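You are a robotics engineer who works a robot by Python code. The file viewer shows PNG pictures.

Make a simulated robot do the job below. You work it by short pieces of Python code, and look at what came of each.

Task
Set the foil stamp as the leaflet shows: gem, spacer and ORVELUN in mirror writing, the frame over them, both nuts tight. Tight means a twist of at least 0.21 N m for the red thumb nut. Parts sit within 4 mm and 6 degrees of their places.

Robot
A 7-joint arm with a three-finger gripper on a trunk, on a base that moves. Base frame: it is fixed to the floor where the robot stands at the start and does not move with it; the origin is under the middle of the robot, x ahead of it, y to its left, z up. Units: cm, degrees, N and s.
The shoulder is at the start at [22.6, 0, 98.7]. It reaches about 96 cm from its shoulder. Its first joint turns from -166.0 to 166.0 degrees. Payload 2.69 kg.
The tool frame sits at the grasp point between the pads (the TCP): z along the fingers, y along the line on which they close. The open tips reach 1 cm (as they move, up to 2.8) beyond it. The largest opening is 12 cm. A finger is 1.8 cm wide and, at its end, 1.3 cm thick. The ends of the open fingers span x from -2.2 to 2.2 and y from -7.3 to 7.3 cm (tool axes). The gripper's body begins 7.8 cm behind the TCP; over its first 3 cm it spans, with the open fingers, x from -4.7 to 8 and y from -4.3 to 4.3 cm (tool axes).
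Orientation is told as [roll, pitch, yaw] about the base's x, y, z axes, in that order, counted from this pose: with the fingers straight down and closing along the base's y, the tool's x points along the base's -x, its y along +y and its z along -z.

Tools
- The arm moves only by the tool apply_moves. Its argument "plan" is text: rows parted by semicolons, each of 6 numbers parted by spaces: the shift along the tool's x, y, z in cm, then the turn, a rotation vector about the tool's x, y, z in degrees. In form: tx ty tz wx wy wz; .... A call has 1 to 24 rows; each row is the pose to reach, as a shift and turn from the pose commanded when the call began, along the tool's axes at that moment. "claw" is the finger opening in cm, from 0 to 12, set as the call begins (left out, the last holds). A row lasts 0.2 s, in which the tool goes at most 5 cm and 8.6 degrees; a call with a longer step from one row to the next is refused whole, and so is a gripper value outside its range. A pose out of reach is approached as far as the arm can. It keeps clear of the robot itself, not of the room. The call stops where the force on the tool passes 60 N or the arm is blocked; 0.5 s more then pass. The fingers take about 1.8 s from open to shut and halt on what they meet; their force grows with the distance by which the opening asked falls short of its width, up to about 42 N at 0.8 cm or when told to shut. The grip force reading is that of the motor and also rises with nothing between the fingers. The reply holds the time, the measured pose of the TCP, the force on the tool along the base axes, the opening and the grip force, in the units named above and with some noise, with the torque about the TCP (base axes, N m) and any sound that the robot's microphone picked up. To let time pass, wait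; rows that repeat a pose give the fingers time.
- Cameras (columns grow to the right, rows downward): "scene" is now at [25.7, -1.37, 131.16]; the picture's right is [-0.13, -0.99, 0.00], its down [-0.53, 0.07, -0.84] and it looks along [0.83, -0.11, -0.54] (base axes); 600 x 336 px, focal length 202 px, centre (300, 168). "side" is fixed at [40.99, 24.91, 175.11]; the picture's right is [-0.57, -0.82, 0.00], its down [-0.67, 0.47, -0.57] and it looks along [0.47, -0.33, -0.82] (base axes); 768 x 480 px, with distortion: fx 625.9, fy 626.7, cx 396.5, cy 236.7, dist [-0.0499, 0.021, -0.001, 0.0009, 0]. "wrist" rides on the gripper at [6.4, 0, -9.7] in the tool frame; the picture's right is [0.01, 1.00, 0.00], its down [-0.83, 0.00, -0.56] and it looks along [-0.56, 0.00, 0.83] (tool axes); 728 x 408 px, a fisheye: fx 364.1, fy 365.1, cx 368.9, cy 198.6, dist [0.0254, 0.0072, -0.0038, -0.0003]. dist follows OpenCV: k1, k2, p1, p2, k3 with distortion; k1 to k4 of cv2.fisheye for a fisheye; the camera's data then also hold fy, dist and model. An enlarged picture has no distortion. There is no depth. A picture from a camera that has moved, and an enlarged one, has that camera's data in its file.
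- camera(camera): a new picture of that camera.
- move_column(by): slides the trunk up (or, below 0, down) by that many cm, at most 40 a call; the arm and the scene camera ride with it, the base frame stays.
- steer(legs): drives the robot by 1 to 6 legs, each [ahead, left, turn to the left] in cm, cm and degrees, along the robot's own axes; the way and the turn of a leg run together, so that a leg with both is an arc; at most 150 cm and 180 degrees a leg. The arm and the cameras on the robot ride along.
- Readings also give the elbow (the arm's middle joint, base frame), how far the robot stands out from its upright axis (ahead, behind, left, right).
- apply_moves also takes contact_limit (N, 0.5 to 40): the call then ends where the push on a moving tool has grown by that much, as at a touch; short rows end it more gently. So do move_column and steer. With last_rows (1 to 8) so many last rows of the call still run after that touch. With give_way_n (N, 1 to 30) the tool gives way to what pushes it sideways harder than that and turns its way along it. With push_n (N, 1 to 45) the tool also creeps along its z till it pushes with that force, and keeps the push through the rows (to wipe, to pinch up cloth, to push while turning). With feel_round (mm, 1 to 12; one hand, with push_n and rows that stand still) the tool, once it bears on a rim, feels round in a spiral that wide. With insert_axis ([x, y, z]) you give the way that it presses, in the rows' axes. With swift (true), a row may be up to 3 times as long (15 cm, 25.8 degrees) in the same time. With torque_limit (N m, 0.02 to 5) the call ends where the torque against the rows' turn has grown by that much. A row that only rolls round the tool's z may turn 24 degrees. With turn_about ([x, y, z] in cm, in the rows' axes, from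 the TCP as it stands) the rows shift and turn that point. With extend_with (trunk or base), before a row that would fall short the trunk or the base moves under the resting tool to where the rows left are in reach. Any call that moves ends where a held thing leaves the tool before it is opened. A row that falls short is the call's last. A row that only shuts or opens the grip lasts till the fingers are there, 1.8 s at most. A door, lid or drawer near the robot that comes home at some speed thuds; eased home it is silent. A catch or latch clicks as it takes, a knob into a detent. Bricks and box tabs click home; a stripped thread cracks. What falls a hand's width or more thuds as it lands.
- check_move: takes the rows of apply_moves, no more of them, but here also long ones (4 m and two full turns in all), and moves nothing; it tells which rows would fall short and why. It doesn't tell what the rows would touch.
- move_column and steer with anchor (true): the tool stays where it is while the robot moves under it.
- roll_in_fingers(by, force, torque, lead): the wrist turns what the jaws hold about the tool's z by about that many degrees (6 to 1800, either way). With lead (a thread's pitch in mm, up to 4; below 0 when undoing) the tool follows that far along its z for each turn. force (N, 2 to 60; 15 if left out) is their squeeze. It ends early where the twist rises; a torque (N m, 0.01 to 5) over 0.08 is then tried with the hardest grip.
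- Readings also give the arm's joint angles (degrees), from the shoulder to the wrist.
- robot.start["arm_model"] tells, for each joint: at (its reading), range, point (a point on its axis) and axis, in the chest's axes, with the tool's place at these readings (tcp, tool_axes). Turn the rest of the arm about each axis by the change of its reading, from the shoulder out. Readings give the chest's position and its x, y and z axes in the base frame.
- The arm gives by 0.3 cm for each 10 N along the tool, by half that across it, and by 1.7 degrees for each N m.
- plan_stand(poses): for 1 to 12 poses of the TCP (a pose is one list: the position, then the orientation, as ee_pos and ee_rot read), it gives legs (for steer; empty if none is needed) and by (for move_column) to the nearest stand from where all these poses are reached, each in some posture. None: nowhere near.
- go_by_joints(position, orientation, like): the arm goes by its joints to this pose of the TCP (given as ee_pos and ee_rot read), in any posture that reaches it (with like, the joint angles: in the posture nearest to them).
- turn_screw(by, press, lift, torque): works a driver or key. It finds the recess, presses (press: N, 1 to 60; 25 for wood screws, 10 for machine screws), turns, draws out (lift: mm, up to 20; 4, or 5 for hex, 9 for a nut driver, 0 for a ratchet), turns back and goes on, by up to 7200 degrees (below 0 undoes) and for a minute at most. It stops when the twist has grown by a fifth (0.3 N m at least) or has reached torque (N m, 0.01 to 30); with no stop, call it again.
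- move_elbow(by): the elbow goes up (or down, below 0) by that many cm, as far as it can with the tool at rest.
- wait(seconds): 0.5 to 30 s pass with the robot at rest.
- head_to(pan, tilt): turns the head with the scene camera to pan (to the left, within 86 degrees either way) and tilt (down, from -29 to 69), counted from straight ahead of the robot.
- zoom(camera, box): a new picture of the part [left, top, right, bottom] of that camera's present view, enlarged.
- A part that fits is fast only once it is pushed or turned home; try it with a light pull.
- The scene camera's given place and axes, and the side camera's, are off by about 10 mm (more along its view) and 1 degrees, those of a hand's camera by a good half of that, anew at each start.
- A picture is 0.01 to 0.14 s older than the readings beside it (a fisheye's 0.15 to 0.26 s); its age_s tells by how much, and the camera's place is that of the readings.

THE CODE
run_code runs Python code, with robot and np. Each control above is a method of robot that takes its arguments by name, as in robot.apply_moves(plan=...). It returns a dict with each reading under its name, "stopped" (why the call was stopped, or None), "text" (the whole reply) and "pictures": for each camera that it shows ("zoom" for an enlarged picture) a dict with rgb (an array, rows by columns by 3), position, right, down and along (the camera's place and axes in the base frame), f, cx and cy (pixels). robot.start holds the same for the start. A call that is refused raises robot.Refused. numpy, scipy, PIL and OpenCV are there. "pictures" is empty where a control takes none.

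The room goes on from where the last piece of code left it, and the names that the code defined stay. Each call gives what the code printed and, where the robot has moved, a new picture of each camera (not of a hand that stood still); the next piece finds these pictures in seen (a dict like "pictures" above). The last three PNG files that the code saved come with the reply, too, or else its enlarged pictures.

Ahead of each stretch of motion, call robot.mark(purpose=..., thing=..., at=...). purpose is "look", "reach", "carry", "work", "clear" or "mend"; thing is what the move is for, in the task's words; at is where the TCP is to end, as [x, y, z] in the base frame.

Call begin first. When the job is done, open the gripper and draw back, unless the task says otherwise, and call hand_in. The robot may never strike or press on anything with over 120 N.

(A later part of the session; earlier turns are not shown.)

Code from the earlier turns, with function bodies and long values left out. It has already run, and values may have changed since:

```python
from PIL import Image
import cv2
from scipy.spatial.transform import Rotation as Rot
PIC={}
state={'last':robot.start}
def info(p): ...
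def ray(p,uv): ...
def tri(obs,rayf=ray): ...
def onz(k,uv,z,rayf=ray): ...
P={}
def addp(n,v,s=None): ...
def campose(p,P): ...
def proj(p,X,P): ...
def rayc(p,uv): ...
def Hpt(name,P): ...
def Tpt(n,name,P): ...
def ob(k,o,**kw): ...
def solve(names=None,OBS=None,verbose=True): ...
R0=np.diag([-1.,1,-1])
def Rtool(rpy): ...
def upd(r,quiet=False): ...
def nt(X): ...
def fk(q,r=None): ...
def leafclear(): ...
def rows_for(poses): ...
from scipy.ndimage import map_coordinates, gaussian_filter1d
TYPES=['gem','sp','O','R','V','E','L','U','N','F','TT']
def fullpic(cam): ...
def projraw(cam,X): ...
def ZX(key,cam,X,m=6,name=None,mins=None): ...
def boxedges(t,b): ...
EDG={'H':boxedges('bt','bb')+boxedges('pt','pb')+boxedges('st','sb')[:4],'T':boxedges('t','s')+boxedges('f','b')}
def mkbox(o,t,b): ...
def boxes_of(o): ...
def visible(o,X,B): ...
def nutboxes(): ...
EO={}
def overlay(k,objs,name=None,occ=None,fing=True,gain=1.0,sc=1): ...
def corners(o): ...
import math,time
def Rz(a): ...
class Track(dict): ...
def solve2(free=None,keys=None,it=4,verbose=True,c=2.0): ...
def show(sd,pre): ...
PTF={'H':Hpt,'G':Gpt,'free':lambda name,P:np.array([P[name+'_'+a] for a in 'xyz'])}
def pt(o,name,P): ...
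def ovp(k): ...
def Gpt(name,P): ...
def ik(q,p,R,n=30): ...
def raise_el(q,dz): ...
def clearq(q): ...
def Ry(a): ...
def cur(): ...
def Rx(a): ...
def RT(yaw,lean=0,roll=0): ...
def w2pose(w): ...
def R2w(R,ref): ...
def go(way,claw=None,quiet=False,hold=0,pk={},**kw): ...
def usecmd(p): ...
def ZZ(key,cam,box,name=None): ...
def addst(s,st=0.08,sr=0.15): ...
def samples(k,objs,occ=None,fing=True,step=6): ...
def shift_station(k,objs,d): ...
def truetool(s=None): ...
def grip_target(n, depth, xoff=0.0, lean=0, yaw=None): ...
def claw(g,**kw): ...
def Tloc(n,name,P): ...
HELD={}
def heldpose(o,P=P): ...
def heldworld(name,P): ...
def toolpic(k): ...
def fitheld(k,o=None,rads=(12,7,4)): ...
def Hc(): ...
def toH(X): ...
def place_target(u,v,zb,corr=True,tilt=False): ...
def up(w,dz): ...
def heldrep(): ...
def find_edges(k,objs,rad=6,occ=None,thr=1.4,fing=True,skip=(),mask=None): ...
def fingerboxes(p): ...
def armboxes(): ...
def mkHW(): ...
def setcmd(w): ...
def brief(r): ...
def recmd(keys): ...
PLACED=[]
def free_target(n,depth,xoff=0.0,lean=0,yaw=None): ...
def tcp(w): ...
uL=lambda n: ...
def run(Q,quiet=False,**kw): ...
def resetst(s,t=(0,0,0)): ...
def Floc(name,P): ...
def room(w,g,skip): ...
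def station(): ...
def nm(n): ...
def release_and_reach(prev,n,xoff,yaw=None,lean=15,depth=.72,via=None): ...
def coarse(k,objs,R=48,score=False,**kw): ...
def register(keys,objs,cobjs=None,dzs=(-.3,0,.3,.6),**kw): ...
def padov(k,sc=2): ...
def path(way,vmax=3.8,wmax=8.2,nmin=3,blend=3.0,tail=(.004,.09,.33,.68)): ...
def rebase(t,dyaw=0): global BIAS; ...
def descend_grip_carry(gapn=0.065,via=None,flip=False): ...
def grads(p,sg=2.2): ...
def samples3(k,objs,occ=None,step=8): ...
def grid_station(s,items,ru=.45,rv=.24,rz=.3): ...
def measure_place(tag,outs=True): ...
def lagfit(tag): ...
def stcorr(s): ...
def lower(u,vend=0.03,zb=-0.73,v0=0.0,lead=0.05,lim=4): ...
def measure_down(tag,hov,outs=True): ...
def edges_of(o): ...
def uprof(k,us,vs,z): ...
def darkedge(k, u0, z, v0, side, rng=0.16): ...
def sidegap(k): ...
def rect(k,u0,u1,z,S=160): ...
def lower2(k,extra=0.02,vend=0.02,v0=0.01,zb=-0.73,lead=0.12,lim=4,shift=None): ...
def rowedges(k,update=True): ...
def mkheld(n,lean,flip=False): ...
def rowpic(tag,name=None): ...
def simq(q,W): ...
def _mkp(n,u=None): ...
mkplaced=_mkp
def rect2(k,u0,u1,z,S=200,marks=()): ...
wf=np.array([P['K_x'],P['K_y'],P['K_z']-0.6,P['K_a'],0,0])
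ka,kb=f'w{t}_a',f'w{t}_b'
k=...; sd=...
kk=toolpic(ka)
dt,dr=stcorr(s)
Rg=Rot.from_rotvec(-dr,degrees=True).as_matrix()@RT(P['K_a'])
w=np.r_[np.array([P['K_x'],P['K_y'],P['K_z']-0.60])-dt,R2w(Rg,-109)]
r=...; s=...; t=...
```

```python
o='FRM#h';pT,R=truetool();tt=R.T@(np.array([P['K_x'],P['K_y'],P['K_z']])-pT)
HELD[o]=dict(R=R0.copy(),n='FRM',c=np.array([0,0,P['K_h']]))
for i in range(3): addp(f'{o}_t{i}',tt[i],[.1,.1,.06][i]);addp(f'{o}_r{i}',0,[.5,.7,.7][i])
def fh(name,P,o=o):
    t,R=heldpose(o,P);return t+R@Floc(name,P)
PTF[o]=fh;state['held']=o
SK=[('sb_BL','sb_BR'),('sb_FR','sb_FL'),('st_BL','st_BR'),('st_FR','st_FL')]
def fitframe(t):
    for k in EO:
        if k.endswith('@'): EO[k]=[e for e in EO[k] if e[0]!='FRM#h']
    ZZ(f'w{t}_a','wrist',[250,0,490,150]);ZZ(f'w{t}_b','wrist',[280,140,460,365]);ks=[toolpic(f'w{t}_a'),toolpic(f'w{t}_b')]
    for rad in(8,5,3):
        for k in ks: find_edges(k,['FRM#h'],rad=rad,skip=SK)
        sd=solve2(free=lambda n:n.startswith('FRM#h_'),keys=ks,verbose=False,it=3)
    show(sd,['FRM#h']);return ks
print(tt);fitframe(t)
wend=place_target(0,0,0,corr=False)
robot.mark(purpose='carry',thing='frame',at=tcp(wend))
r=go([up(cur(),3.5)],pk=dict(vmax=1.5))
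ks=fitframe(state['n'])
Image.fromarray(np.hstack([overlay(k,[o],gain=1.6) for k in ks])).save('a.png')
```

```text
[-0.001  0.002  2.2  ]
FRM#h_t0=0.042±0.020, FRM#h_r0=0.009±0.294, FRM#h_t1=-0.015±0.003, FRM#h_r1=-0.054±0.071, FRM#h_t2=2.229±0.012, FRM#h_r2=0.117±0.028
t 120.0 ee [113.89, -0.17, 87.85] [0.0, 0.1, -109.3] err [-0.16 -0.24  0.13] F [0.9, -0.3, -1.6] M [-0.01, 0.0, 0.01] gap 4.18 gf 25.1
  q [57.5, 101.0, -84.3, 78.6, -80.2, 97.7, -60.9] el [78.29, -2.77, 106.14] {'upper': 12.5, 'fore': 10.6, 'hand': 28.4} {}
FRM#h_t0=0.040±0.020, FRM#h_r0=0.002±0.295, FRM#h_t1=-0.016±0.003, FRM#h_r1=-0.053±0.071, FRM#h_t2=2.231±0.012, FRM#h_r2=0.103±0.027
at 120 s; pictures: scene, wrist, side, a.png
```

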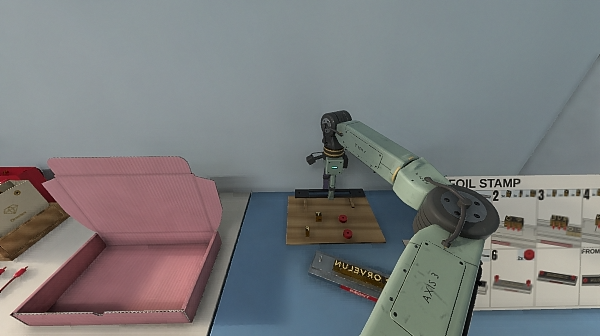

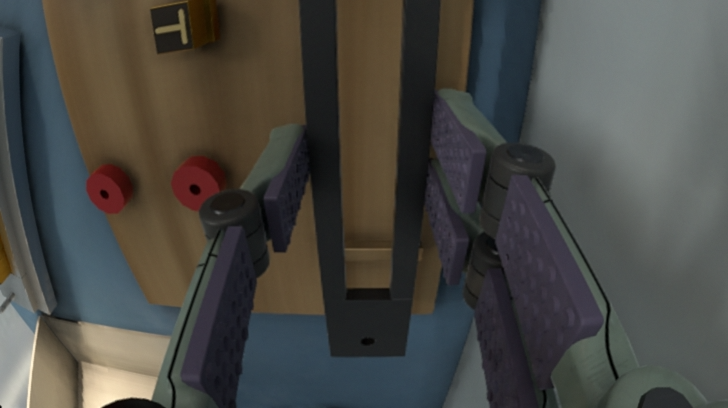

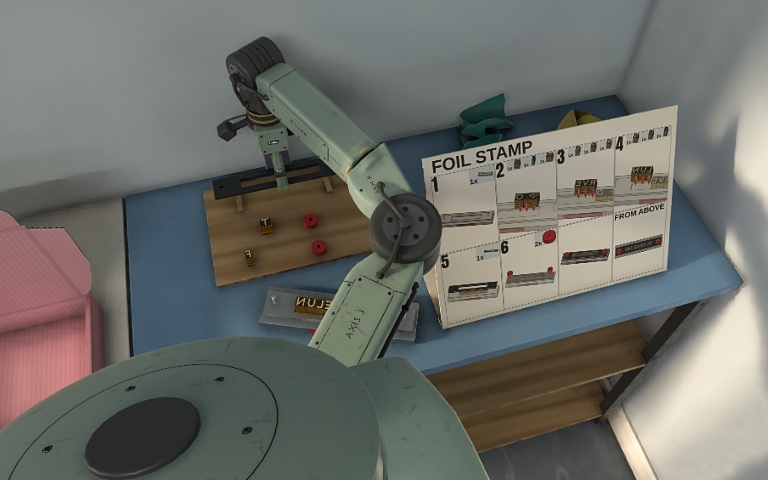

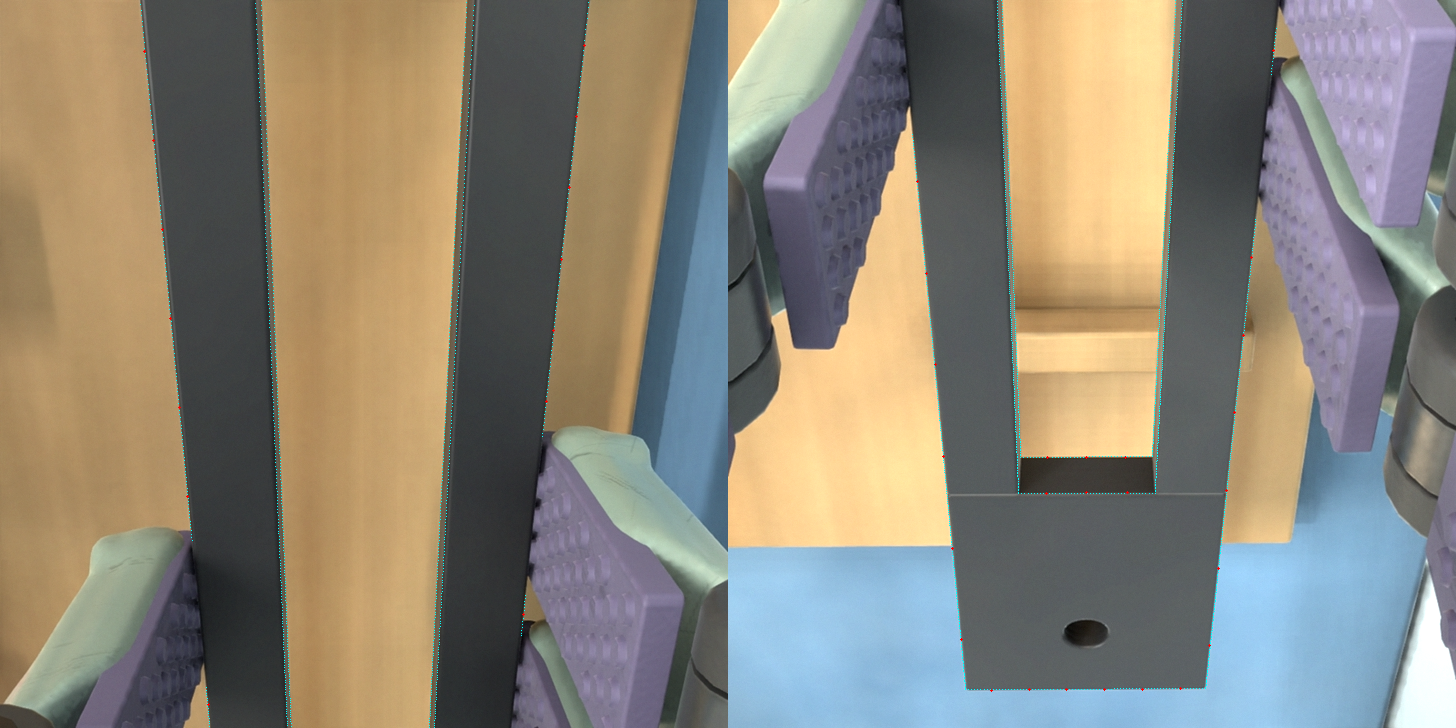

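```python
w=place_target(0,0,2.9,corr=stcorr('Q47')[0])
r=go([up(cur(),2.6)+np.r_[-2.5,.7,0,0,0,0],up(w,2.4),w],pk=dict(vmax=2.8,blend=1.8))
def measure_frame(t,grid=True):
    s=station();hw=mkHW();ks=fitframe(t);ka,kb=f'w{t}_a',f'w{t}_b';out=[]
    for e in 'LR':
        X=np.array([pt(hw,f'{a}_{b}{e}',P) for a in('pt','pb','st') for b in 'BF']+[Hpt('bt_F'+e,P)])
        ZX(f's{t}_{e}','side',X,6);ZX(f'c{t}_{e}','scene',X,3,mins=14);out+=[f's{t}_{e}',f'c{t}_{e}']
    for k in out: PIC[k]['occb']=armboxes()
    if grid: grid_station(s,[(ka,['H']+PLACED,[hw],-1,1),(kb,['H']+PLACED,[hw],-1,1)]+[(k,[hw],PLACED+['H'],1,1) for k in out],ru=.3,rv=.24,rz=.2)
    for rad in(6,4):
        for k in(ka,kb): find_edges(k,['H']+PLACED,rad=rad,occ=[hw])
        for k in out: find_edges(k,['H',hw],rad=min(rad,4),occ=PLACED)
        sd=solve2(free=lambda n:n.startswith((s+'_','FRM#h_')),keys=[ka,kb]+out+ks,it=3,verbose=rad==4)
    show(sd,[s+'_','FRM#h']);print('holes',toH(pt(hw,'ub_L',P)),toH(pt(hw,'ub_R',P)),'studs',P['H_st'])
    Image.fromarray(np.hstack([overlay(k,['H',hw]+PLACED,gain=1.5) for k in(ka,kb)])).save('a.png')
    Image.fromarray(np.hstack([overlay(f's{t}_{e}',['H',hw]+PLACED,gain=1.6) for e in 'LR'])).save('b.png')
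    Image.fromarray(np.hstack([overlay(f'c{t}_{e}',['H',hw]+PLACED,gain=1.6,sc=1.3) for e in 'LR'])).save('c.png')
measure_frame(state['n'])
```

```text
t 123.8 ee [85.43, 5.19, 88.19] [-0.2, -0.1, -132.0] err [-0.12 -0.13  0.1 ] F [-0.3, 0.2, -1.5] M [-0.01, -0.01, -0.01] gap 4.18 gf 25.1
  q [103.6, 103.0, -72.0, 132.6, -68.1, 94.2, -28.5] el [50.68, -3.75, 108.0] {'upper': 33.0, 'fore': 18.8, 'hand': 15.8} {}
FRM#h_t0=0.037±0.020, FRM#h_r0=-0.007±0.294, FRM#h_t1=-0.016±0.003, FRM#h_r1=-0.050±0.071, FRM#h_t2=2.232±0.012, FRM#h_r2=0.088±0.028
w66_a n108 med1.03; w66_b n69 med0.72; s66_L n66 med0.39; c66_L n62 med0.81; s66_R n79 med0.54; c66_R n57 med0.56; w66_a@ n14 med0.25; w66_b@ n25 med0.35
FRM#h_t0=0.046±0.006, FRM#h_r0=-0.856±0.142, FRM#h_t1=-0.011±0.002, FRM#h_r1=0.003±0.049, FRM#h_t2=2.218±0.007, FRM#h_r2=0.108±0.024, Q66_t0=-0.075±0.005, Q66_r0=0.029±0.055, Q66_t1=-0.157±0.005, Q66_r1=0.252±0.053, Q66_t2=0.013±0.007, Q66_r2=-0.077±0.018
holes [[-10.822  -0.043   2.865]] [[10.762 -0.071  2.919]] studs 10.810245854202462
at 124 s; pictures: scene, wrist, side, a.png, b.png, c.png
```

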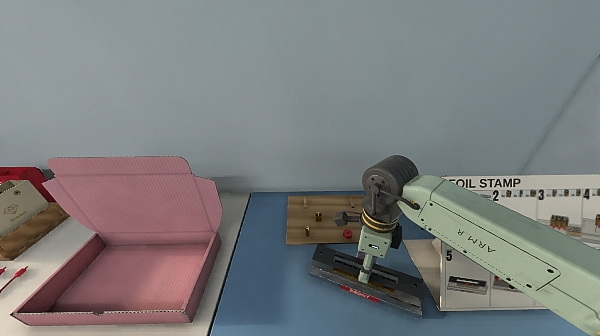

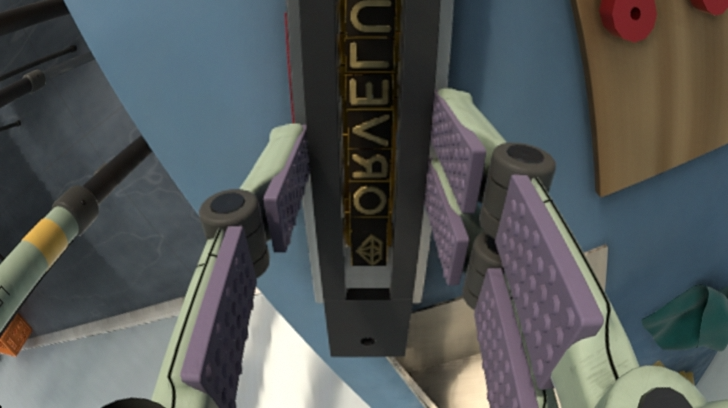

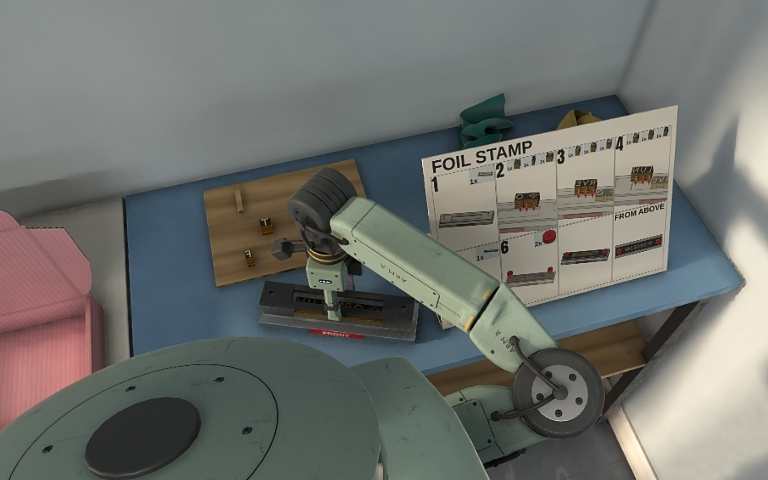

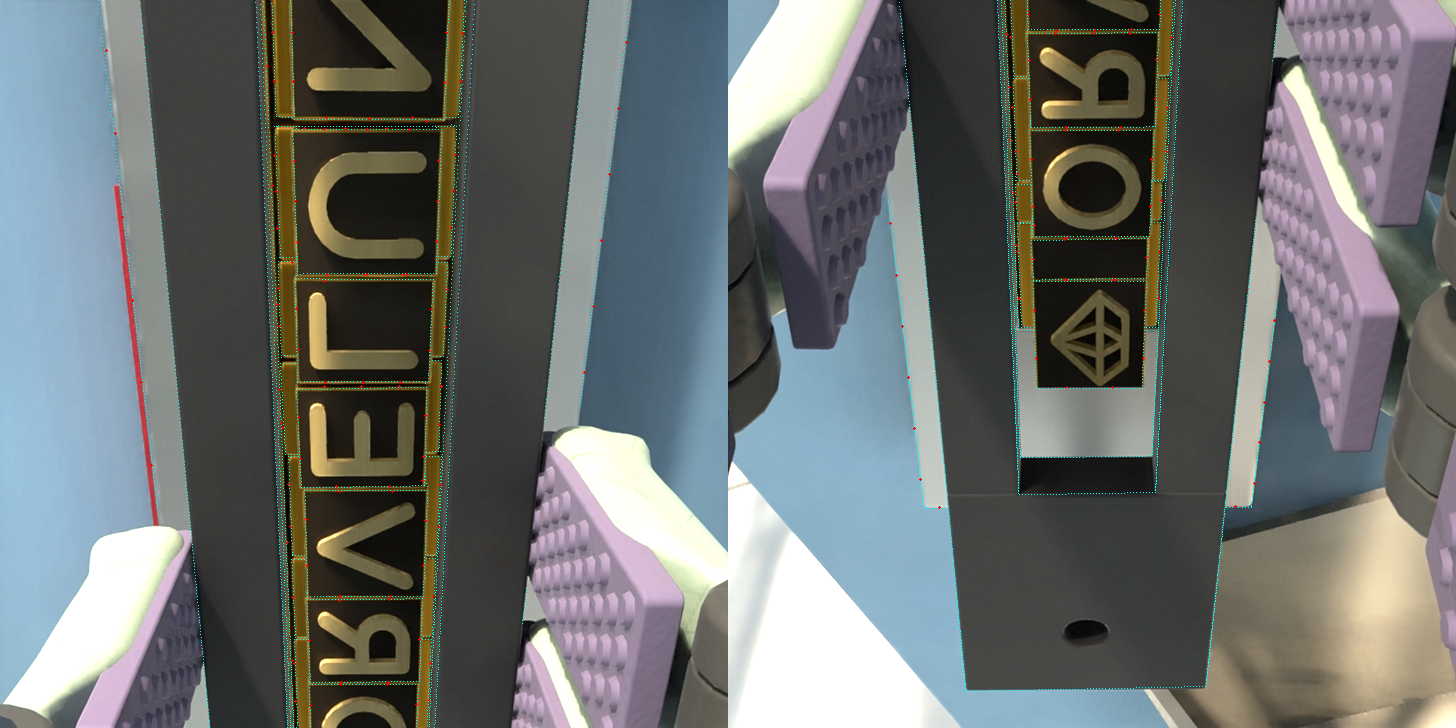

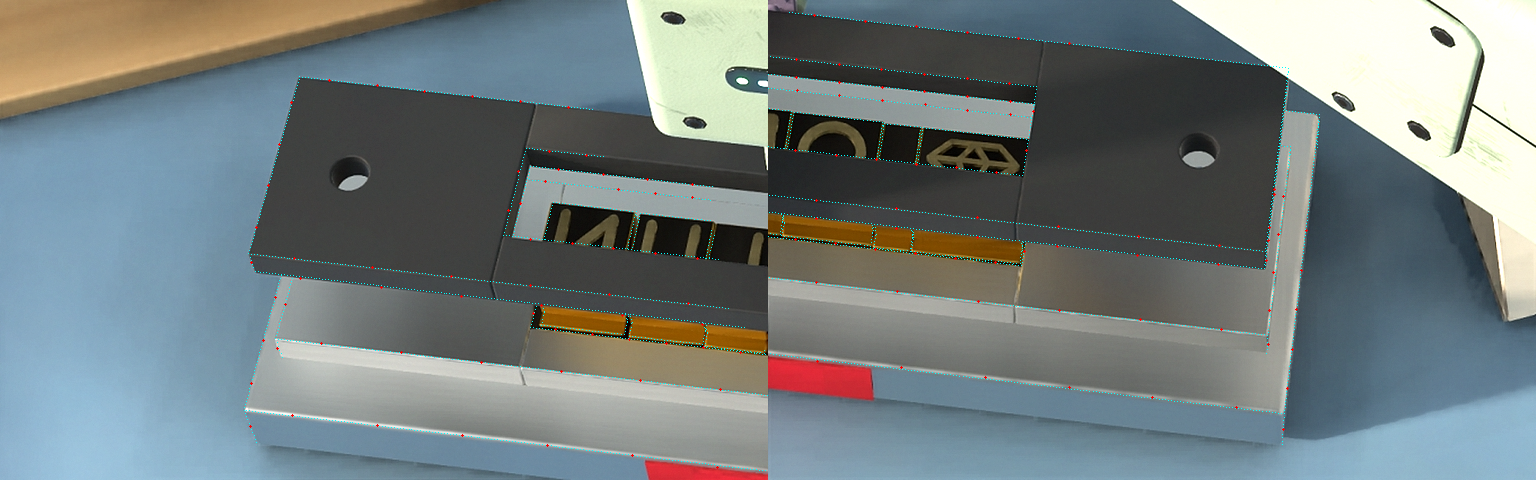

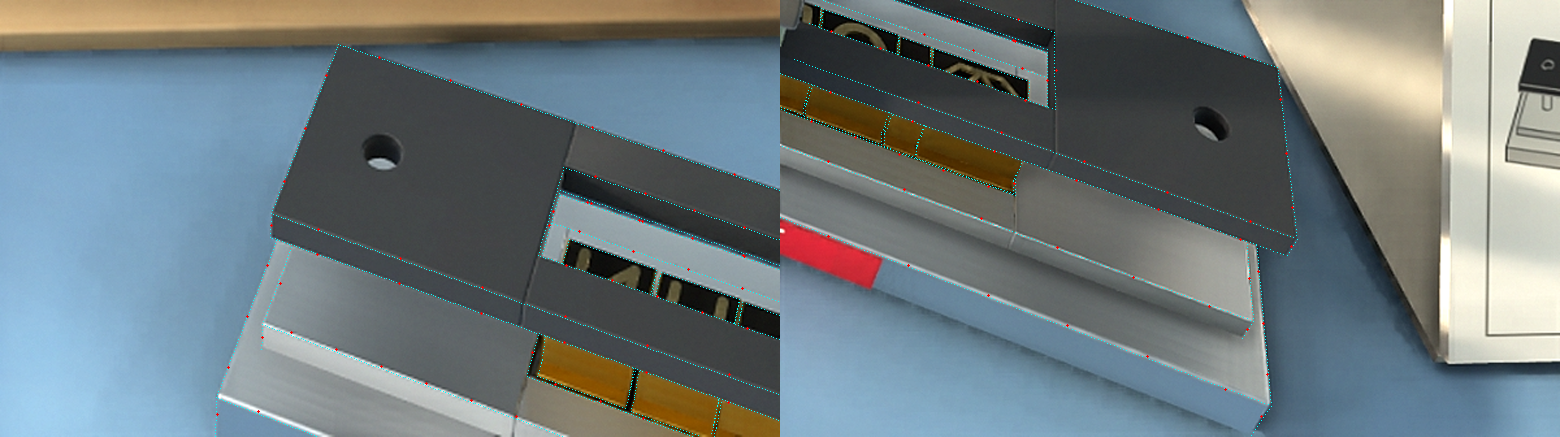

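```python
W=[place_target(0.015,0,2.6),place_target(0.015,0,0.03)];print(cur(),W)
r=go(W,pk=dict(vmax=.4,blend=.15,tail=(.05,.25,.6)),contact_limit=5)
measure_frame(state['n'],grid=bool(r['stopped']))
```

```text
[  85.416    5.24    85.325 -131.959    0.       0.   ] [array([  85.42 ,    5.176,   85.033, -131.887,   -0.147,   -0.206]), array([  85.42 ,    5.176,   82.463, -131.887,   -0.147,   -0.206])]
t 126.2 ee [85.45, 5.21, 85.44] [0.3, 0.1, -131.9] err [-0.09 -0.05  0.21] F [-0.9, -0.9, 0.6] M [0.16, -0.1, 0.0] gap 4.18 gf 24.4
  q [103.8, 101.1, -75.8, 134.4, -72.4, 91.9, -28.0] el [50.35, -3.59, 106.52] {'upper': 32.5, 'fore': 17.9, 'hand': 15.8} {}
FRM#h_t0=0.047±0.026, FRM#h_r0=-0.110±0.306, FRM#h_t1=-0.016±0.003, FRM#h_r1=-0.072±0.081, FRM#h_t2=2.230±0.012, FRM#h_r2=0.085±0.027
w67_a n79 med0.90; w67_b n60 med0.61; s67_L n54 med0.68; c67_L n55 med0.50; s67_R n56 med0.56; c67_R n49 med0.64; w67_a@ n14 med0.25; w67_b@ n23 med0.31
FRM#h_t0=0.024±0.005, FRM#h_r0=-0.223±0.152, FRM#h_t1=-0.016±0.002, FRM#h_r1=0.068±0.041, FRM#h_t2=2.220±0.007, FRM#h_r2=0.084±0.023, Q67_t0=-0.032±0.002, Q67_r0=-0.043±0.044, Q67_t1=-0.181±0.002, Q67_r1=0.143±0.043, Q67_t2=0.065±0.005, Q67_r2=-0.106±0.018
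holes [[-10.768   0.057   0.096]] [[10.816  0.037  0.064]] studs 10.810245854202462
at 126 s; pictures: scene, wrist, side, a.png, b.png, c.png
```

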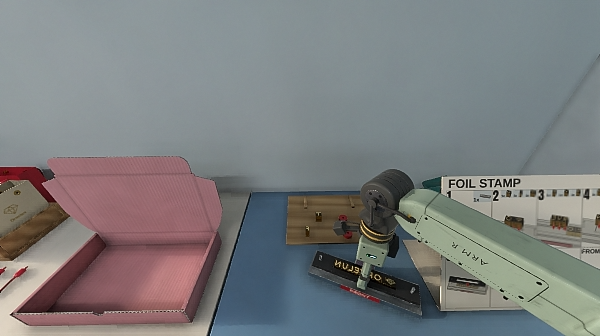

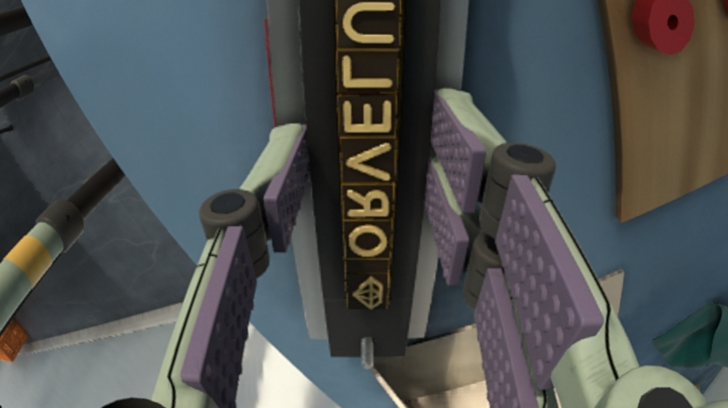

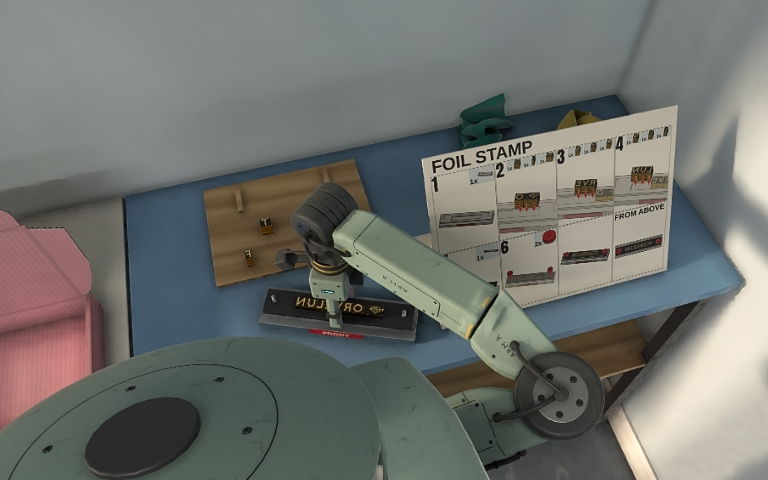

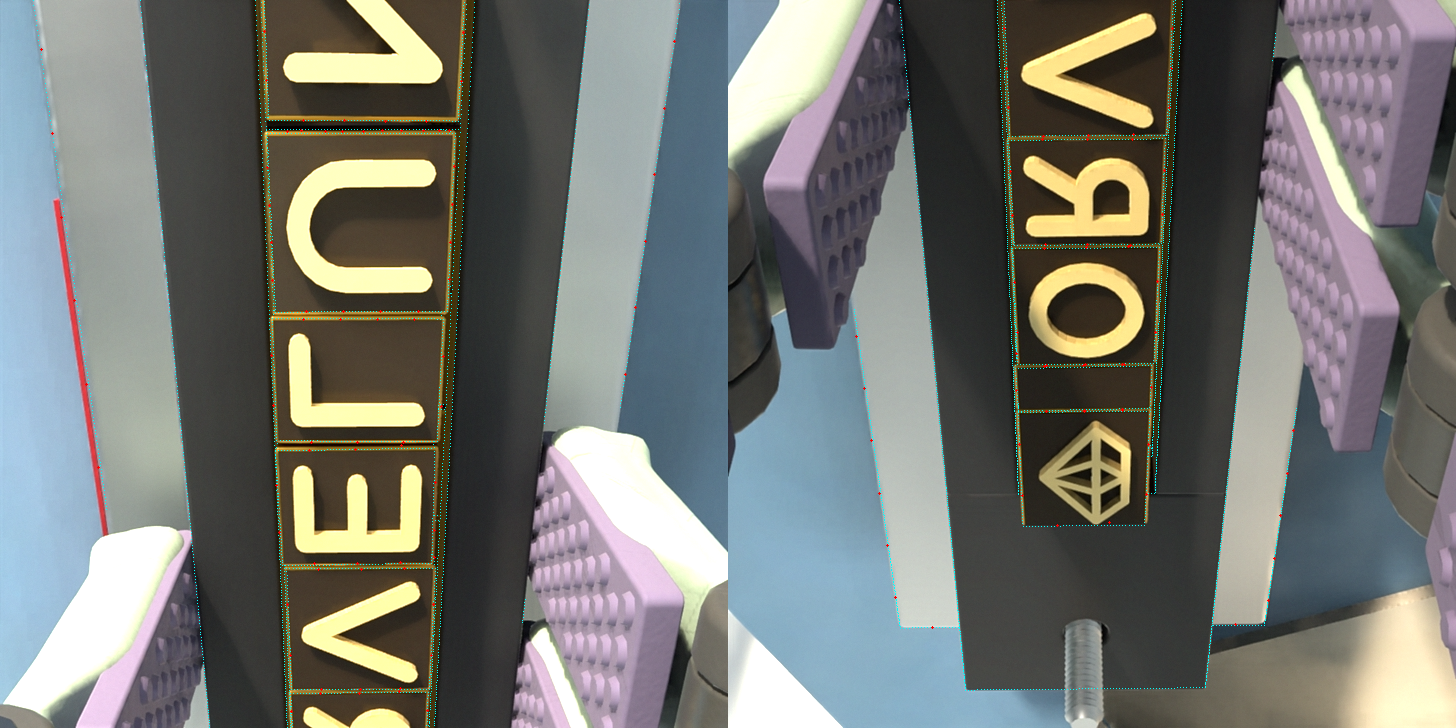

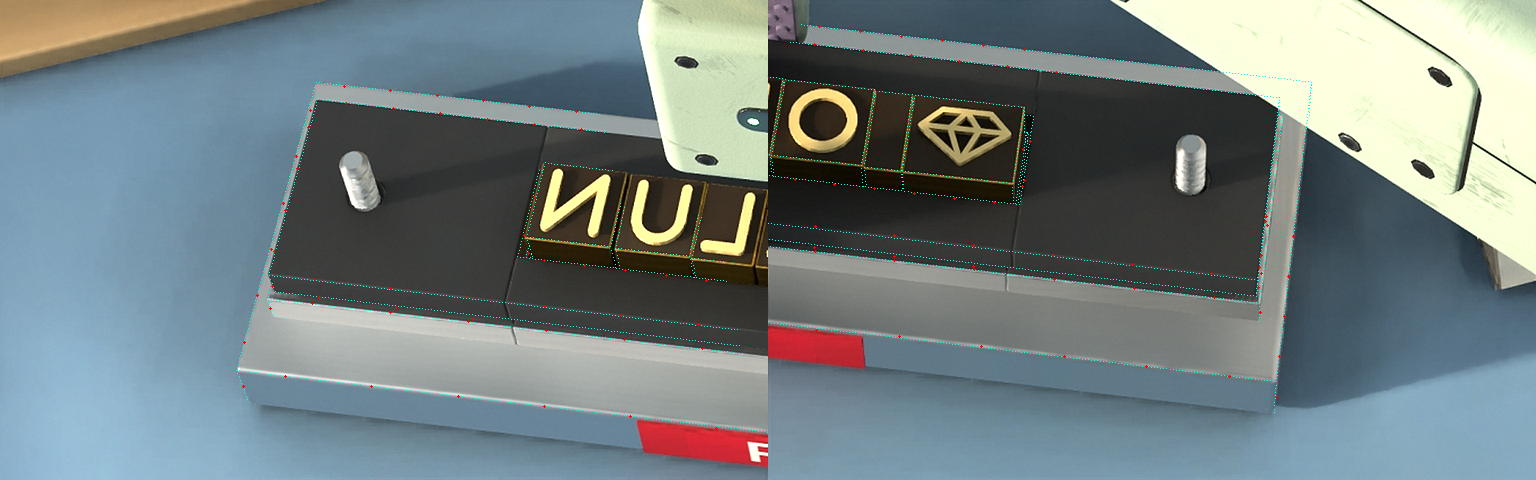

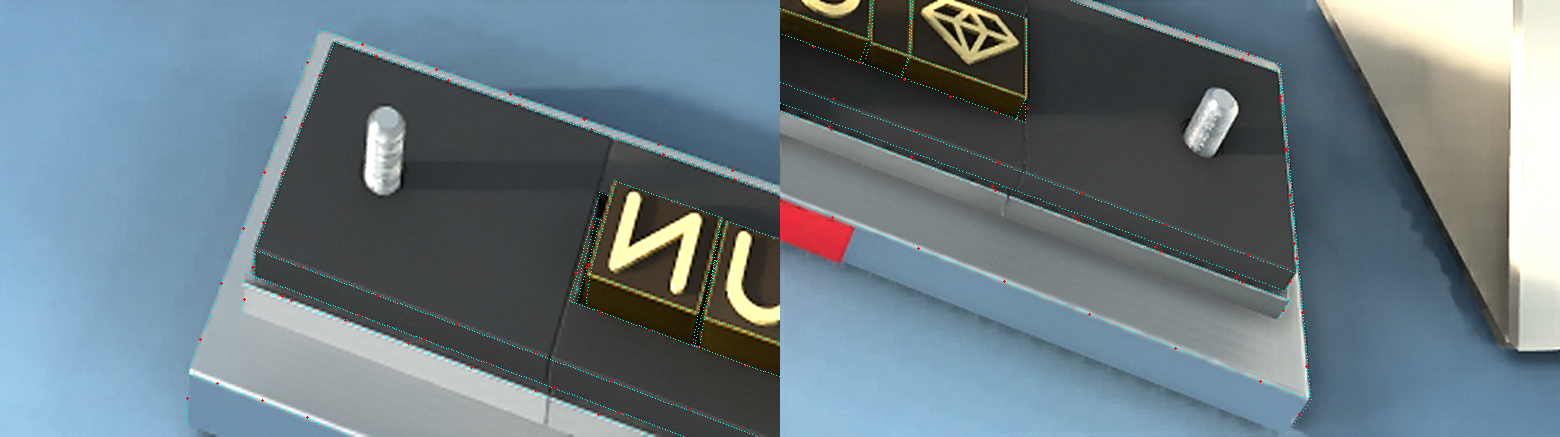

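```python
addp('M_r',1.4);addp('M_h',1.45)
def Nloc(name,P):
    k,i=name.split('_')
    if i=='C': return np.array([0,0,0 if k=='t' else -P['M_h']])
    a=math.radians(30*int(i)+15);return np.array([P['M_r']*math.cos(a),P['M_r']*math.sin(a),0 if k=='t' else -P['M_h']])
EDG['NUT']=[(f'{k}_{i}',f'{k}_{(i+1)%12}') for k in 'tb' for i in range(12)]
_boxes=boxes_of
def boxes_of(o):
    if o.startswith('NUT'):
        return [(pt(o,f'b_{i}',P),np.array([pt(o,f'b_{i+1}',P),pt(o,f'b_{(i+7)%12}',P),pt(o,f't_{i}',P)]).T-pt(o,f'b_{i}',P)[:,None]) for i in range(6)]
    return _boxes(o)
def nutboxes(): return []
def nutphase(k,c):
    p=PIC[k];img=np.asarray(p['rgb'],float);A=np.radians(np.arange(0,360,2));rs=np.arange(1.0,1.7,.005);out=[]
    for a in A:
        uv=proj(p,c+np.outer(rs,[np.cos(a),np.sin(a),0]),P)-.5;I=np.stack([map_coordinates(img[...,j],[uv[:,1],uv[:,0]],order=1) for j in range(3)],1)
        g=np.linalg.norm(gaussian_filter1d(I,3,axis=0,order=1),axis=1);i=np.argmax(g>min(.9,g.max()*.9))
        while i+1<len(g) and g[i+1]>g[i]: i+=1
        out.append(rs[i])
    r=np.array(out);M=np.c_[np.ones(len(A)),np.cos(A),np.sin(A),np.cos(12*A),np.sin(12*A)];x=np.linalg.lstsq(M,r,rcond=None)[0]
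    return x[:3],(np.degrees(np.arctan2(x[4],x[3]))/12-15)%30,np.hypot(x[3],x[4])
for j in(1,2):
    c=pt('free',f'nut{j}',P);x,ph,amp=nutphase('w56_nut',c);print(j,x,ph,amp);o=f'NUT#{j}'
    addp(o+'_x',c[0]+x[1]);addp(o+'_y',c[1]+x[2]);addp(o+'_a',ph)
    PTF[o]=lambda name,P,o=o:np.array([P[o+'_x'],P[o+'_y'],P['T_z']+P['M_h']])+Rz(P[o+'_a'])@Nloc(name,P)
KN=['w56_nut','w50_nut','w62_c','w36_nut']
for rad in(7,4):
    for k in KN: find_edges(k,['NUT#1','NUT#2'],rad=rad)
    sd=solve2(free=lambda n:n.startswith(('NUT','M_')),keys=KN)
show(sd,['NUT','M_'])
Image.fromarray(np.hstack([overlay(k,['NUT#1','NUT#2'],gain=1.5) for k in KN[:2]])).save('b.png')
PTF['FRM#on']=lambda name,P:np.array([P['H_x'],P['H_y'],P['H_z']])+Rz(P['H_a'])@(Floc(name,P)+[P['KO_u'],P['KO_v'],P['KO_z']])
addp('KO_u',.024,.05);addp('KO_v',.045,.05);addp('KO_z',P['K_h']+.04,.05)
def nut_target(j,depth,near=-110):
    o=f'NUT#{j}';yaw=P[o+'_a']+30*round((near-P[o+'_a'])/30)
    return np.array([P[o+'_x'],P[o+'_y'],P['T_z']+P['M_h']-depth,yaw,0,0])
robot.mark(purpose='clear',thing='frame',at=tcp(up(cur(),6)))
r=claw(5.2)
w=nut_target(1,.65)
robot.mark(purpose='reach',thing='red thumb nut',at=tcp(w))
Q=path([up(cur(),5.8),up(w,6.5),up(w,2.6)],blend=2.6);i=int(np.argmax(Q[:,2]>cur()[2]+3.5))+1
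r=run(Q[:i],quiet=True);r=run(Q[i:],claw=3.7)
t=state['n'];k=f'w{t}_t';ZX(k,'wrist',corners('NUT#1'),18);ZZ(f'w{t}_w','wrist',[380,0,620,150]);s=register([k,f'w{t}_w'],['NUT#1','TT','F'],['NUT#1'],dzs=(-.15,0,.15));print(stcorr(s))
Image.fromarray(np.hstack([overlay(x,['NUT#1','TT','F'],gain=1.5) for x in (k,f'w{t}_w')])).save('a.png')
```

```text
1 [ 1.375 -0.     0.   ] 14.19704101465065 0.019713733792876175
2 [ 1.376 -0.005  0.007] 9.214378841027699 0.019104124285676555
w56_nut n38 med0.70; w50_nut n26 med0.36; w62_c n23 med0.21; w36_nut n14 med3.32
w56_nut n36 med0.69; w50_nut n26 med0.47; w62_c n23 med0.24; w36_nut n11 med3.15
M_r=1.403±0.002, M_h=1.464±0.005, NUT#1_x=98.395±0.003, NUT#1_y=1.253±0.003, NUT#1_a=14.703±1.415, NUT#2_x=104.356±0.004, NUT#2_y=-0.557±0.004, NUT#2_a=15.840±2.273
t 126.8 ee [85.46, 5.21, 85.44] [0.2, 0.1, -131.9] err [-0.08 -0.05  0.21] F [0.0, 0.1, -0.4] M [0.01, 0.01, 0.0] gap 5.18 gf 0.0
  q [103.7, 101.1, -75.8, 134.4, -72.4, 91.9, -28.0] el [50.41, -3.88, 106.47] {'upper': 32.5, 'fore': 18.0, 'hand': 15.8} {'mean force': [-0.36, 0.05, -0.23]}
t 129.6 ee [98.52, 1.33, 87.04] [0.0, 0.1, -105.3] err [-0.  -0.   0.3] F [0.3, 0.5, 0.5] M [0.02, -0.01, 0.03] gap 3.62 gf 0.1
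  q [82.4, 100.5, -79.5, 110.7, -76.4, 95.8, -57.2] el [63.69, -6.41, 105.95] {'upper': 22.1, 'fore': 11.8, 'hand': 17.1} {}
(array([-0.041, -0.116,  0.114]), array([ 0.2 , -0.02,  0.08]))
at 130 s; pictures: scene, wrist, side, b.png, a.png
```

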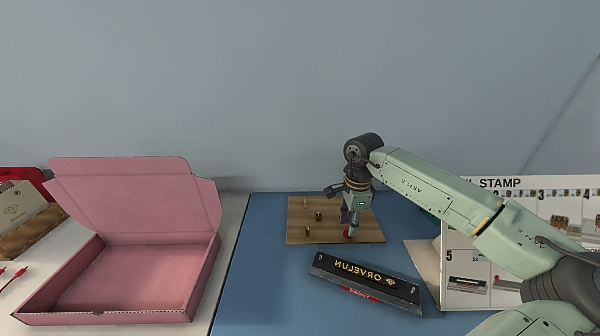

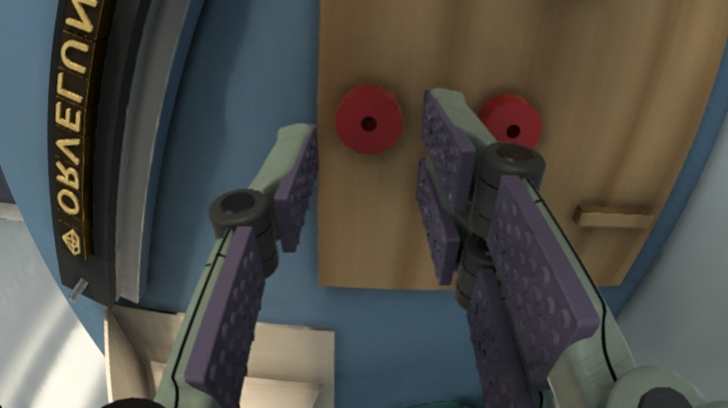

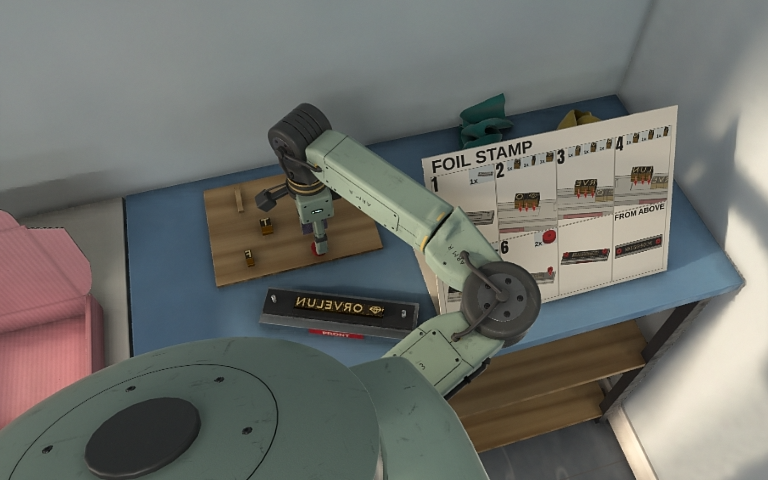

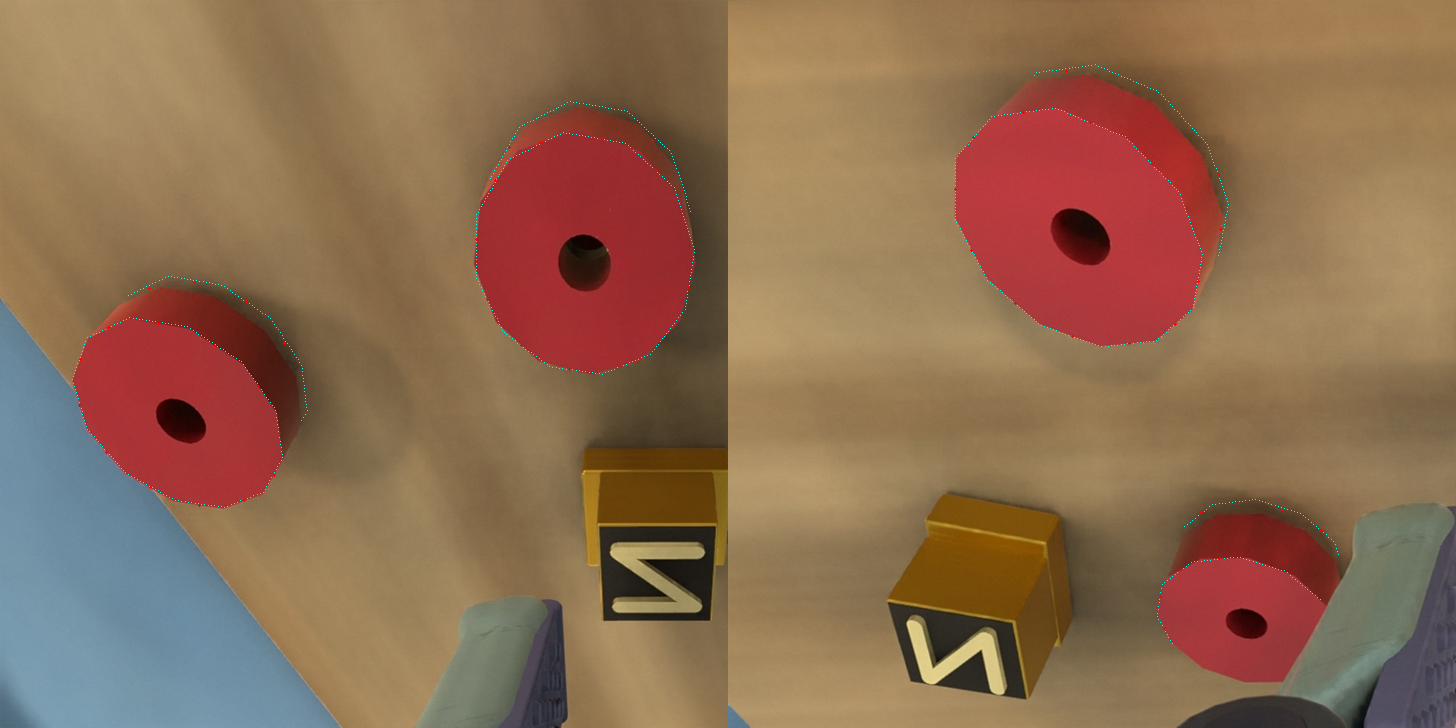

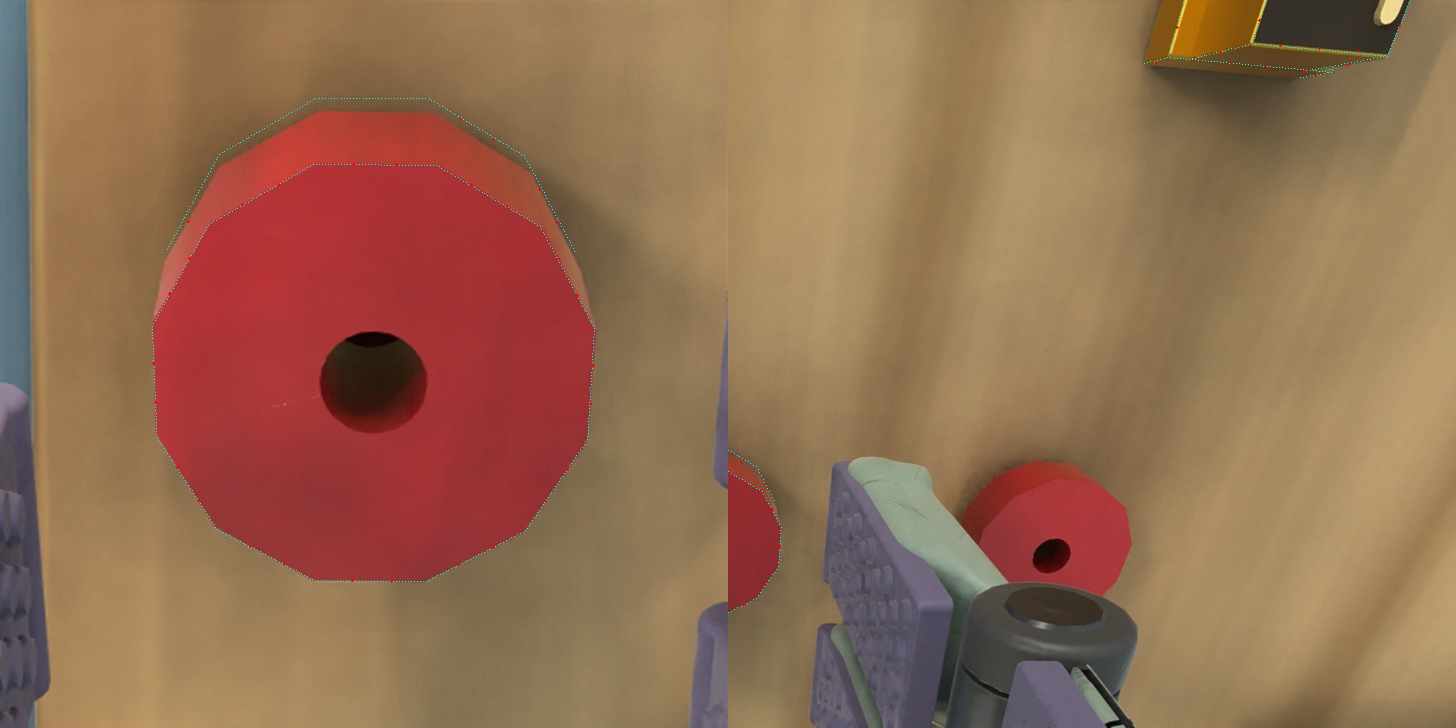

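```python
addp('M_z',P['T_z']+P['M_h']);P['M_h']=1.18
for j in(1,2):
    o=f'NUT#{j}';PTF[o]=lambda name,P,o=o:np.array([P[o+'_x'],P[o+'_y'],P['M_z']])+Rz(P[o+'_a'])@Nloc(name,P)
P['NUT#2_a']=9.2
ZX('c70_n','scene',np.r_[corners('NUT#1'),corners('NUT#2')],3,mins=10)
KN2=['w56_nut','w50_nut','w62_c','w70_t','w70_w','w17_w','w2_t','w0_tray','s0_B']
for rad in(6,4):
    for k in KN2: find_edges(k,['NUT#1','NUT#2'],rad=rad,occ=TYPES if k in('w17_w','w0_tray') else None)
    sd=solve2(free=lambda n:n.startswith(('NUT','M_')),keys=KN2)
show(sd,['NUT','M_']);print(P['M_z']-P['T_z'])
print('hole',np.linalg.norm(onz('w70_t',(319,382),P['M_z'],rayc)-onz('w70_t',(427,382),P['M_z'],rayc)))
a=np.asarray(PIC['w17_w']['rgb'])[440:630,160:540];b=np.asarray(PIC['w70_t']['rgb'])[310:455,300:445]
Image.fromarray(np.hstack([cv2.resize(np.clip(a*1.7,0,255).astype(np.uint8),(1140,570),interpolation=cv2.INTER_CUBIC),cv2.resize(np.clip(b*4.,0,255).astype(np.uint8),(570,570),interpolation=cv2.INTER_CUBIC)])).save('a.png')
ZX('s70_h','side',corners('FRM#on'),5);PIC['s70_h']['occb']=armboxes();ZX('c70_h','scene',corners('FRM#on'),3)
for k in('s70_h','c70_h'): find_edges(k,['FRM#on'],rad=3,occ=PLACED+['H'])
sd=solve2(free=lambda n:n.startswith('KO_'),keys=['s70_h','c70_h']);show(sd,['KO_'])
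Image.fromarray(cv2.resize(np.clip(np.asarray(PIC['s70_h']['rgb'])*1.4,0,255).astype(np.uint8),None,fx=2,fy=2,interpolation=cv2.INTER_CUBIC)).save('b.png')
```

```text
w56_nut n38 med0.39; w50_nut n27 med0.34; w62_c n22 med0.32; w70_t n34 med0.24; w70_w n15 med0.19; w17_w n13 med0.48; w2_t n40 med0.49; w0_tray n32 med0.32; s0_B n44 med0.35
w56_nut n38 med0.38; w50_nut n28 med0.36; w62_c n22 med0.28; w70_t n34 med0.25; w70_w n14 med0.19; w17_w n13 med0.48; w2_t n40 med0.48; w0_tray n31 med0.32; s0_B n44 med0.38
M_r=1.405±0.002, M_h=1.113±0.008, NUT#1_x=98.396±0.002, NUT#1_y=1.255±0.002, NUT#1_a=13.781±0.736, NUT#2_x=104.362±0.003, NUT#2_y=-0.552±0.004, NUT#2_a=0.181±1.256, M_z=82.023±0.004
1.4700416031050878
hole 0.6702676986350417
s70_h n28 med0.57; c70_h n29 med0.72
KO_u=0.026±0.014, KO_v=0.026±0.019, KO_z=0.803±0.033
at 130 s; pictures: a.png, b.png
```

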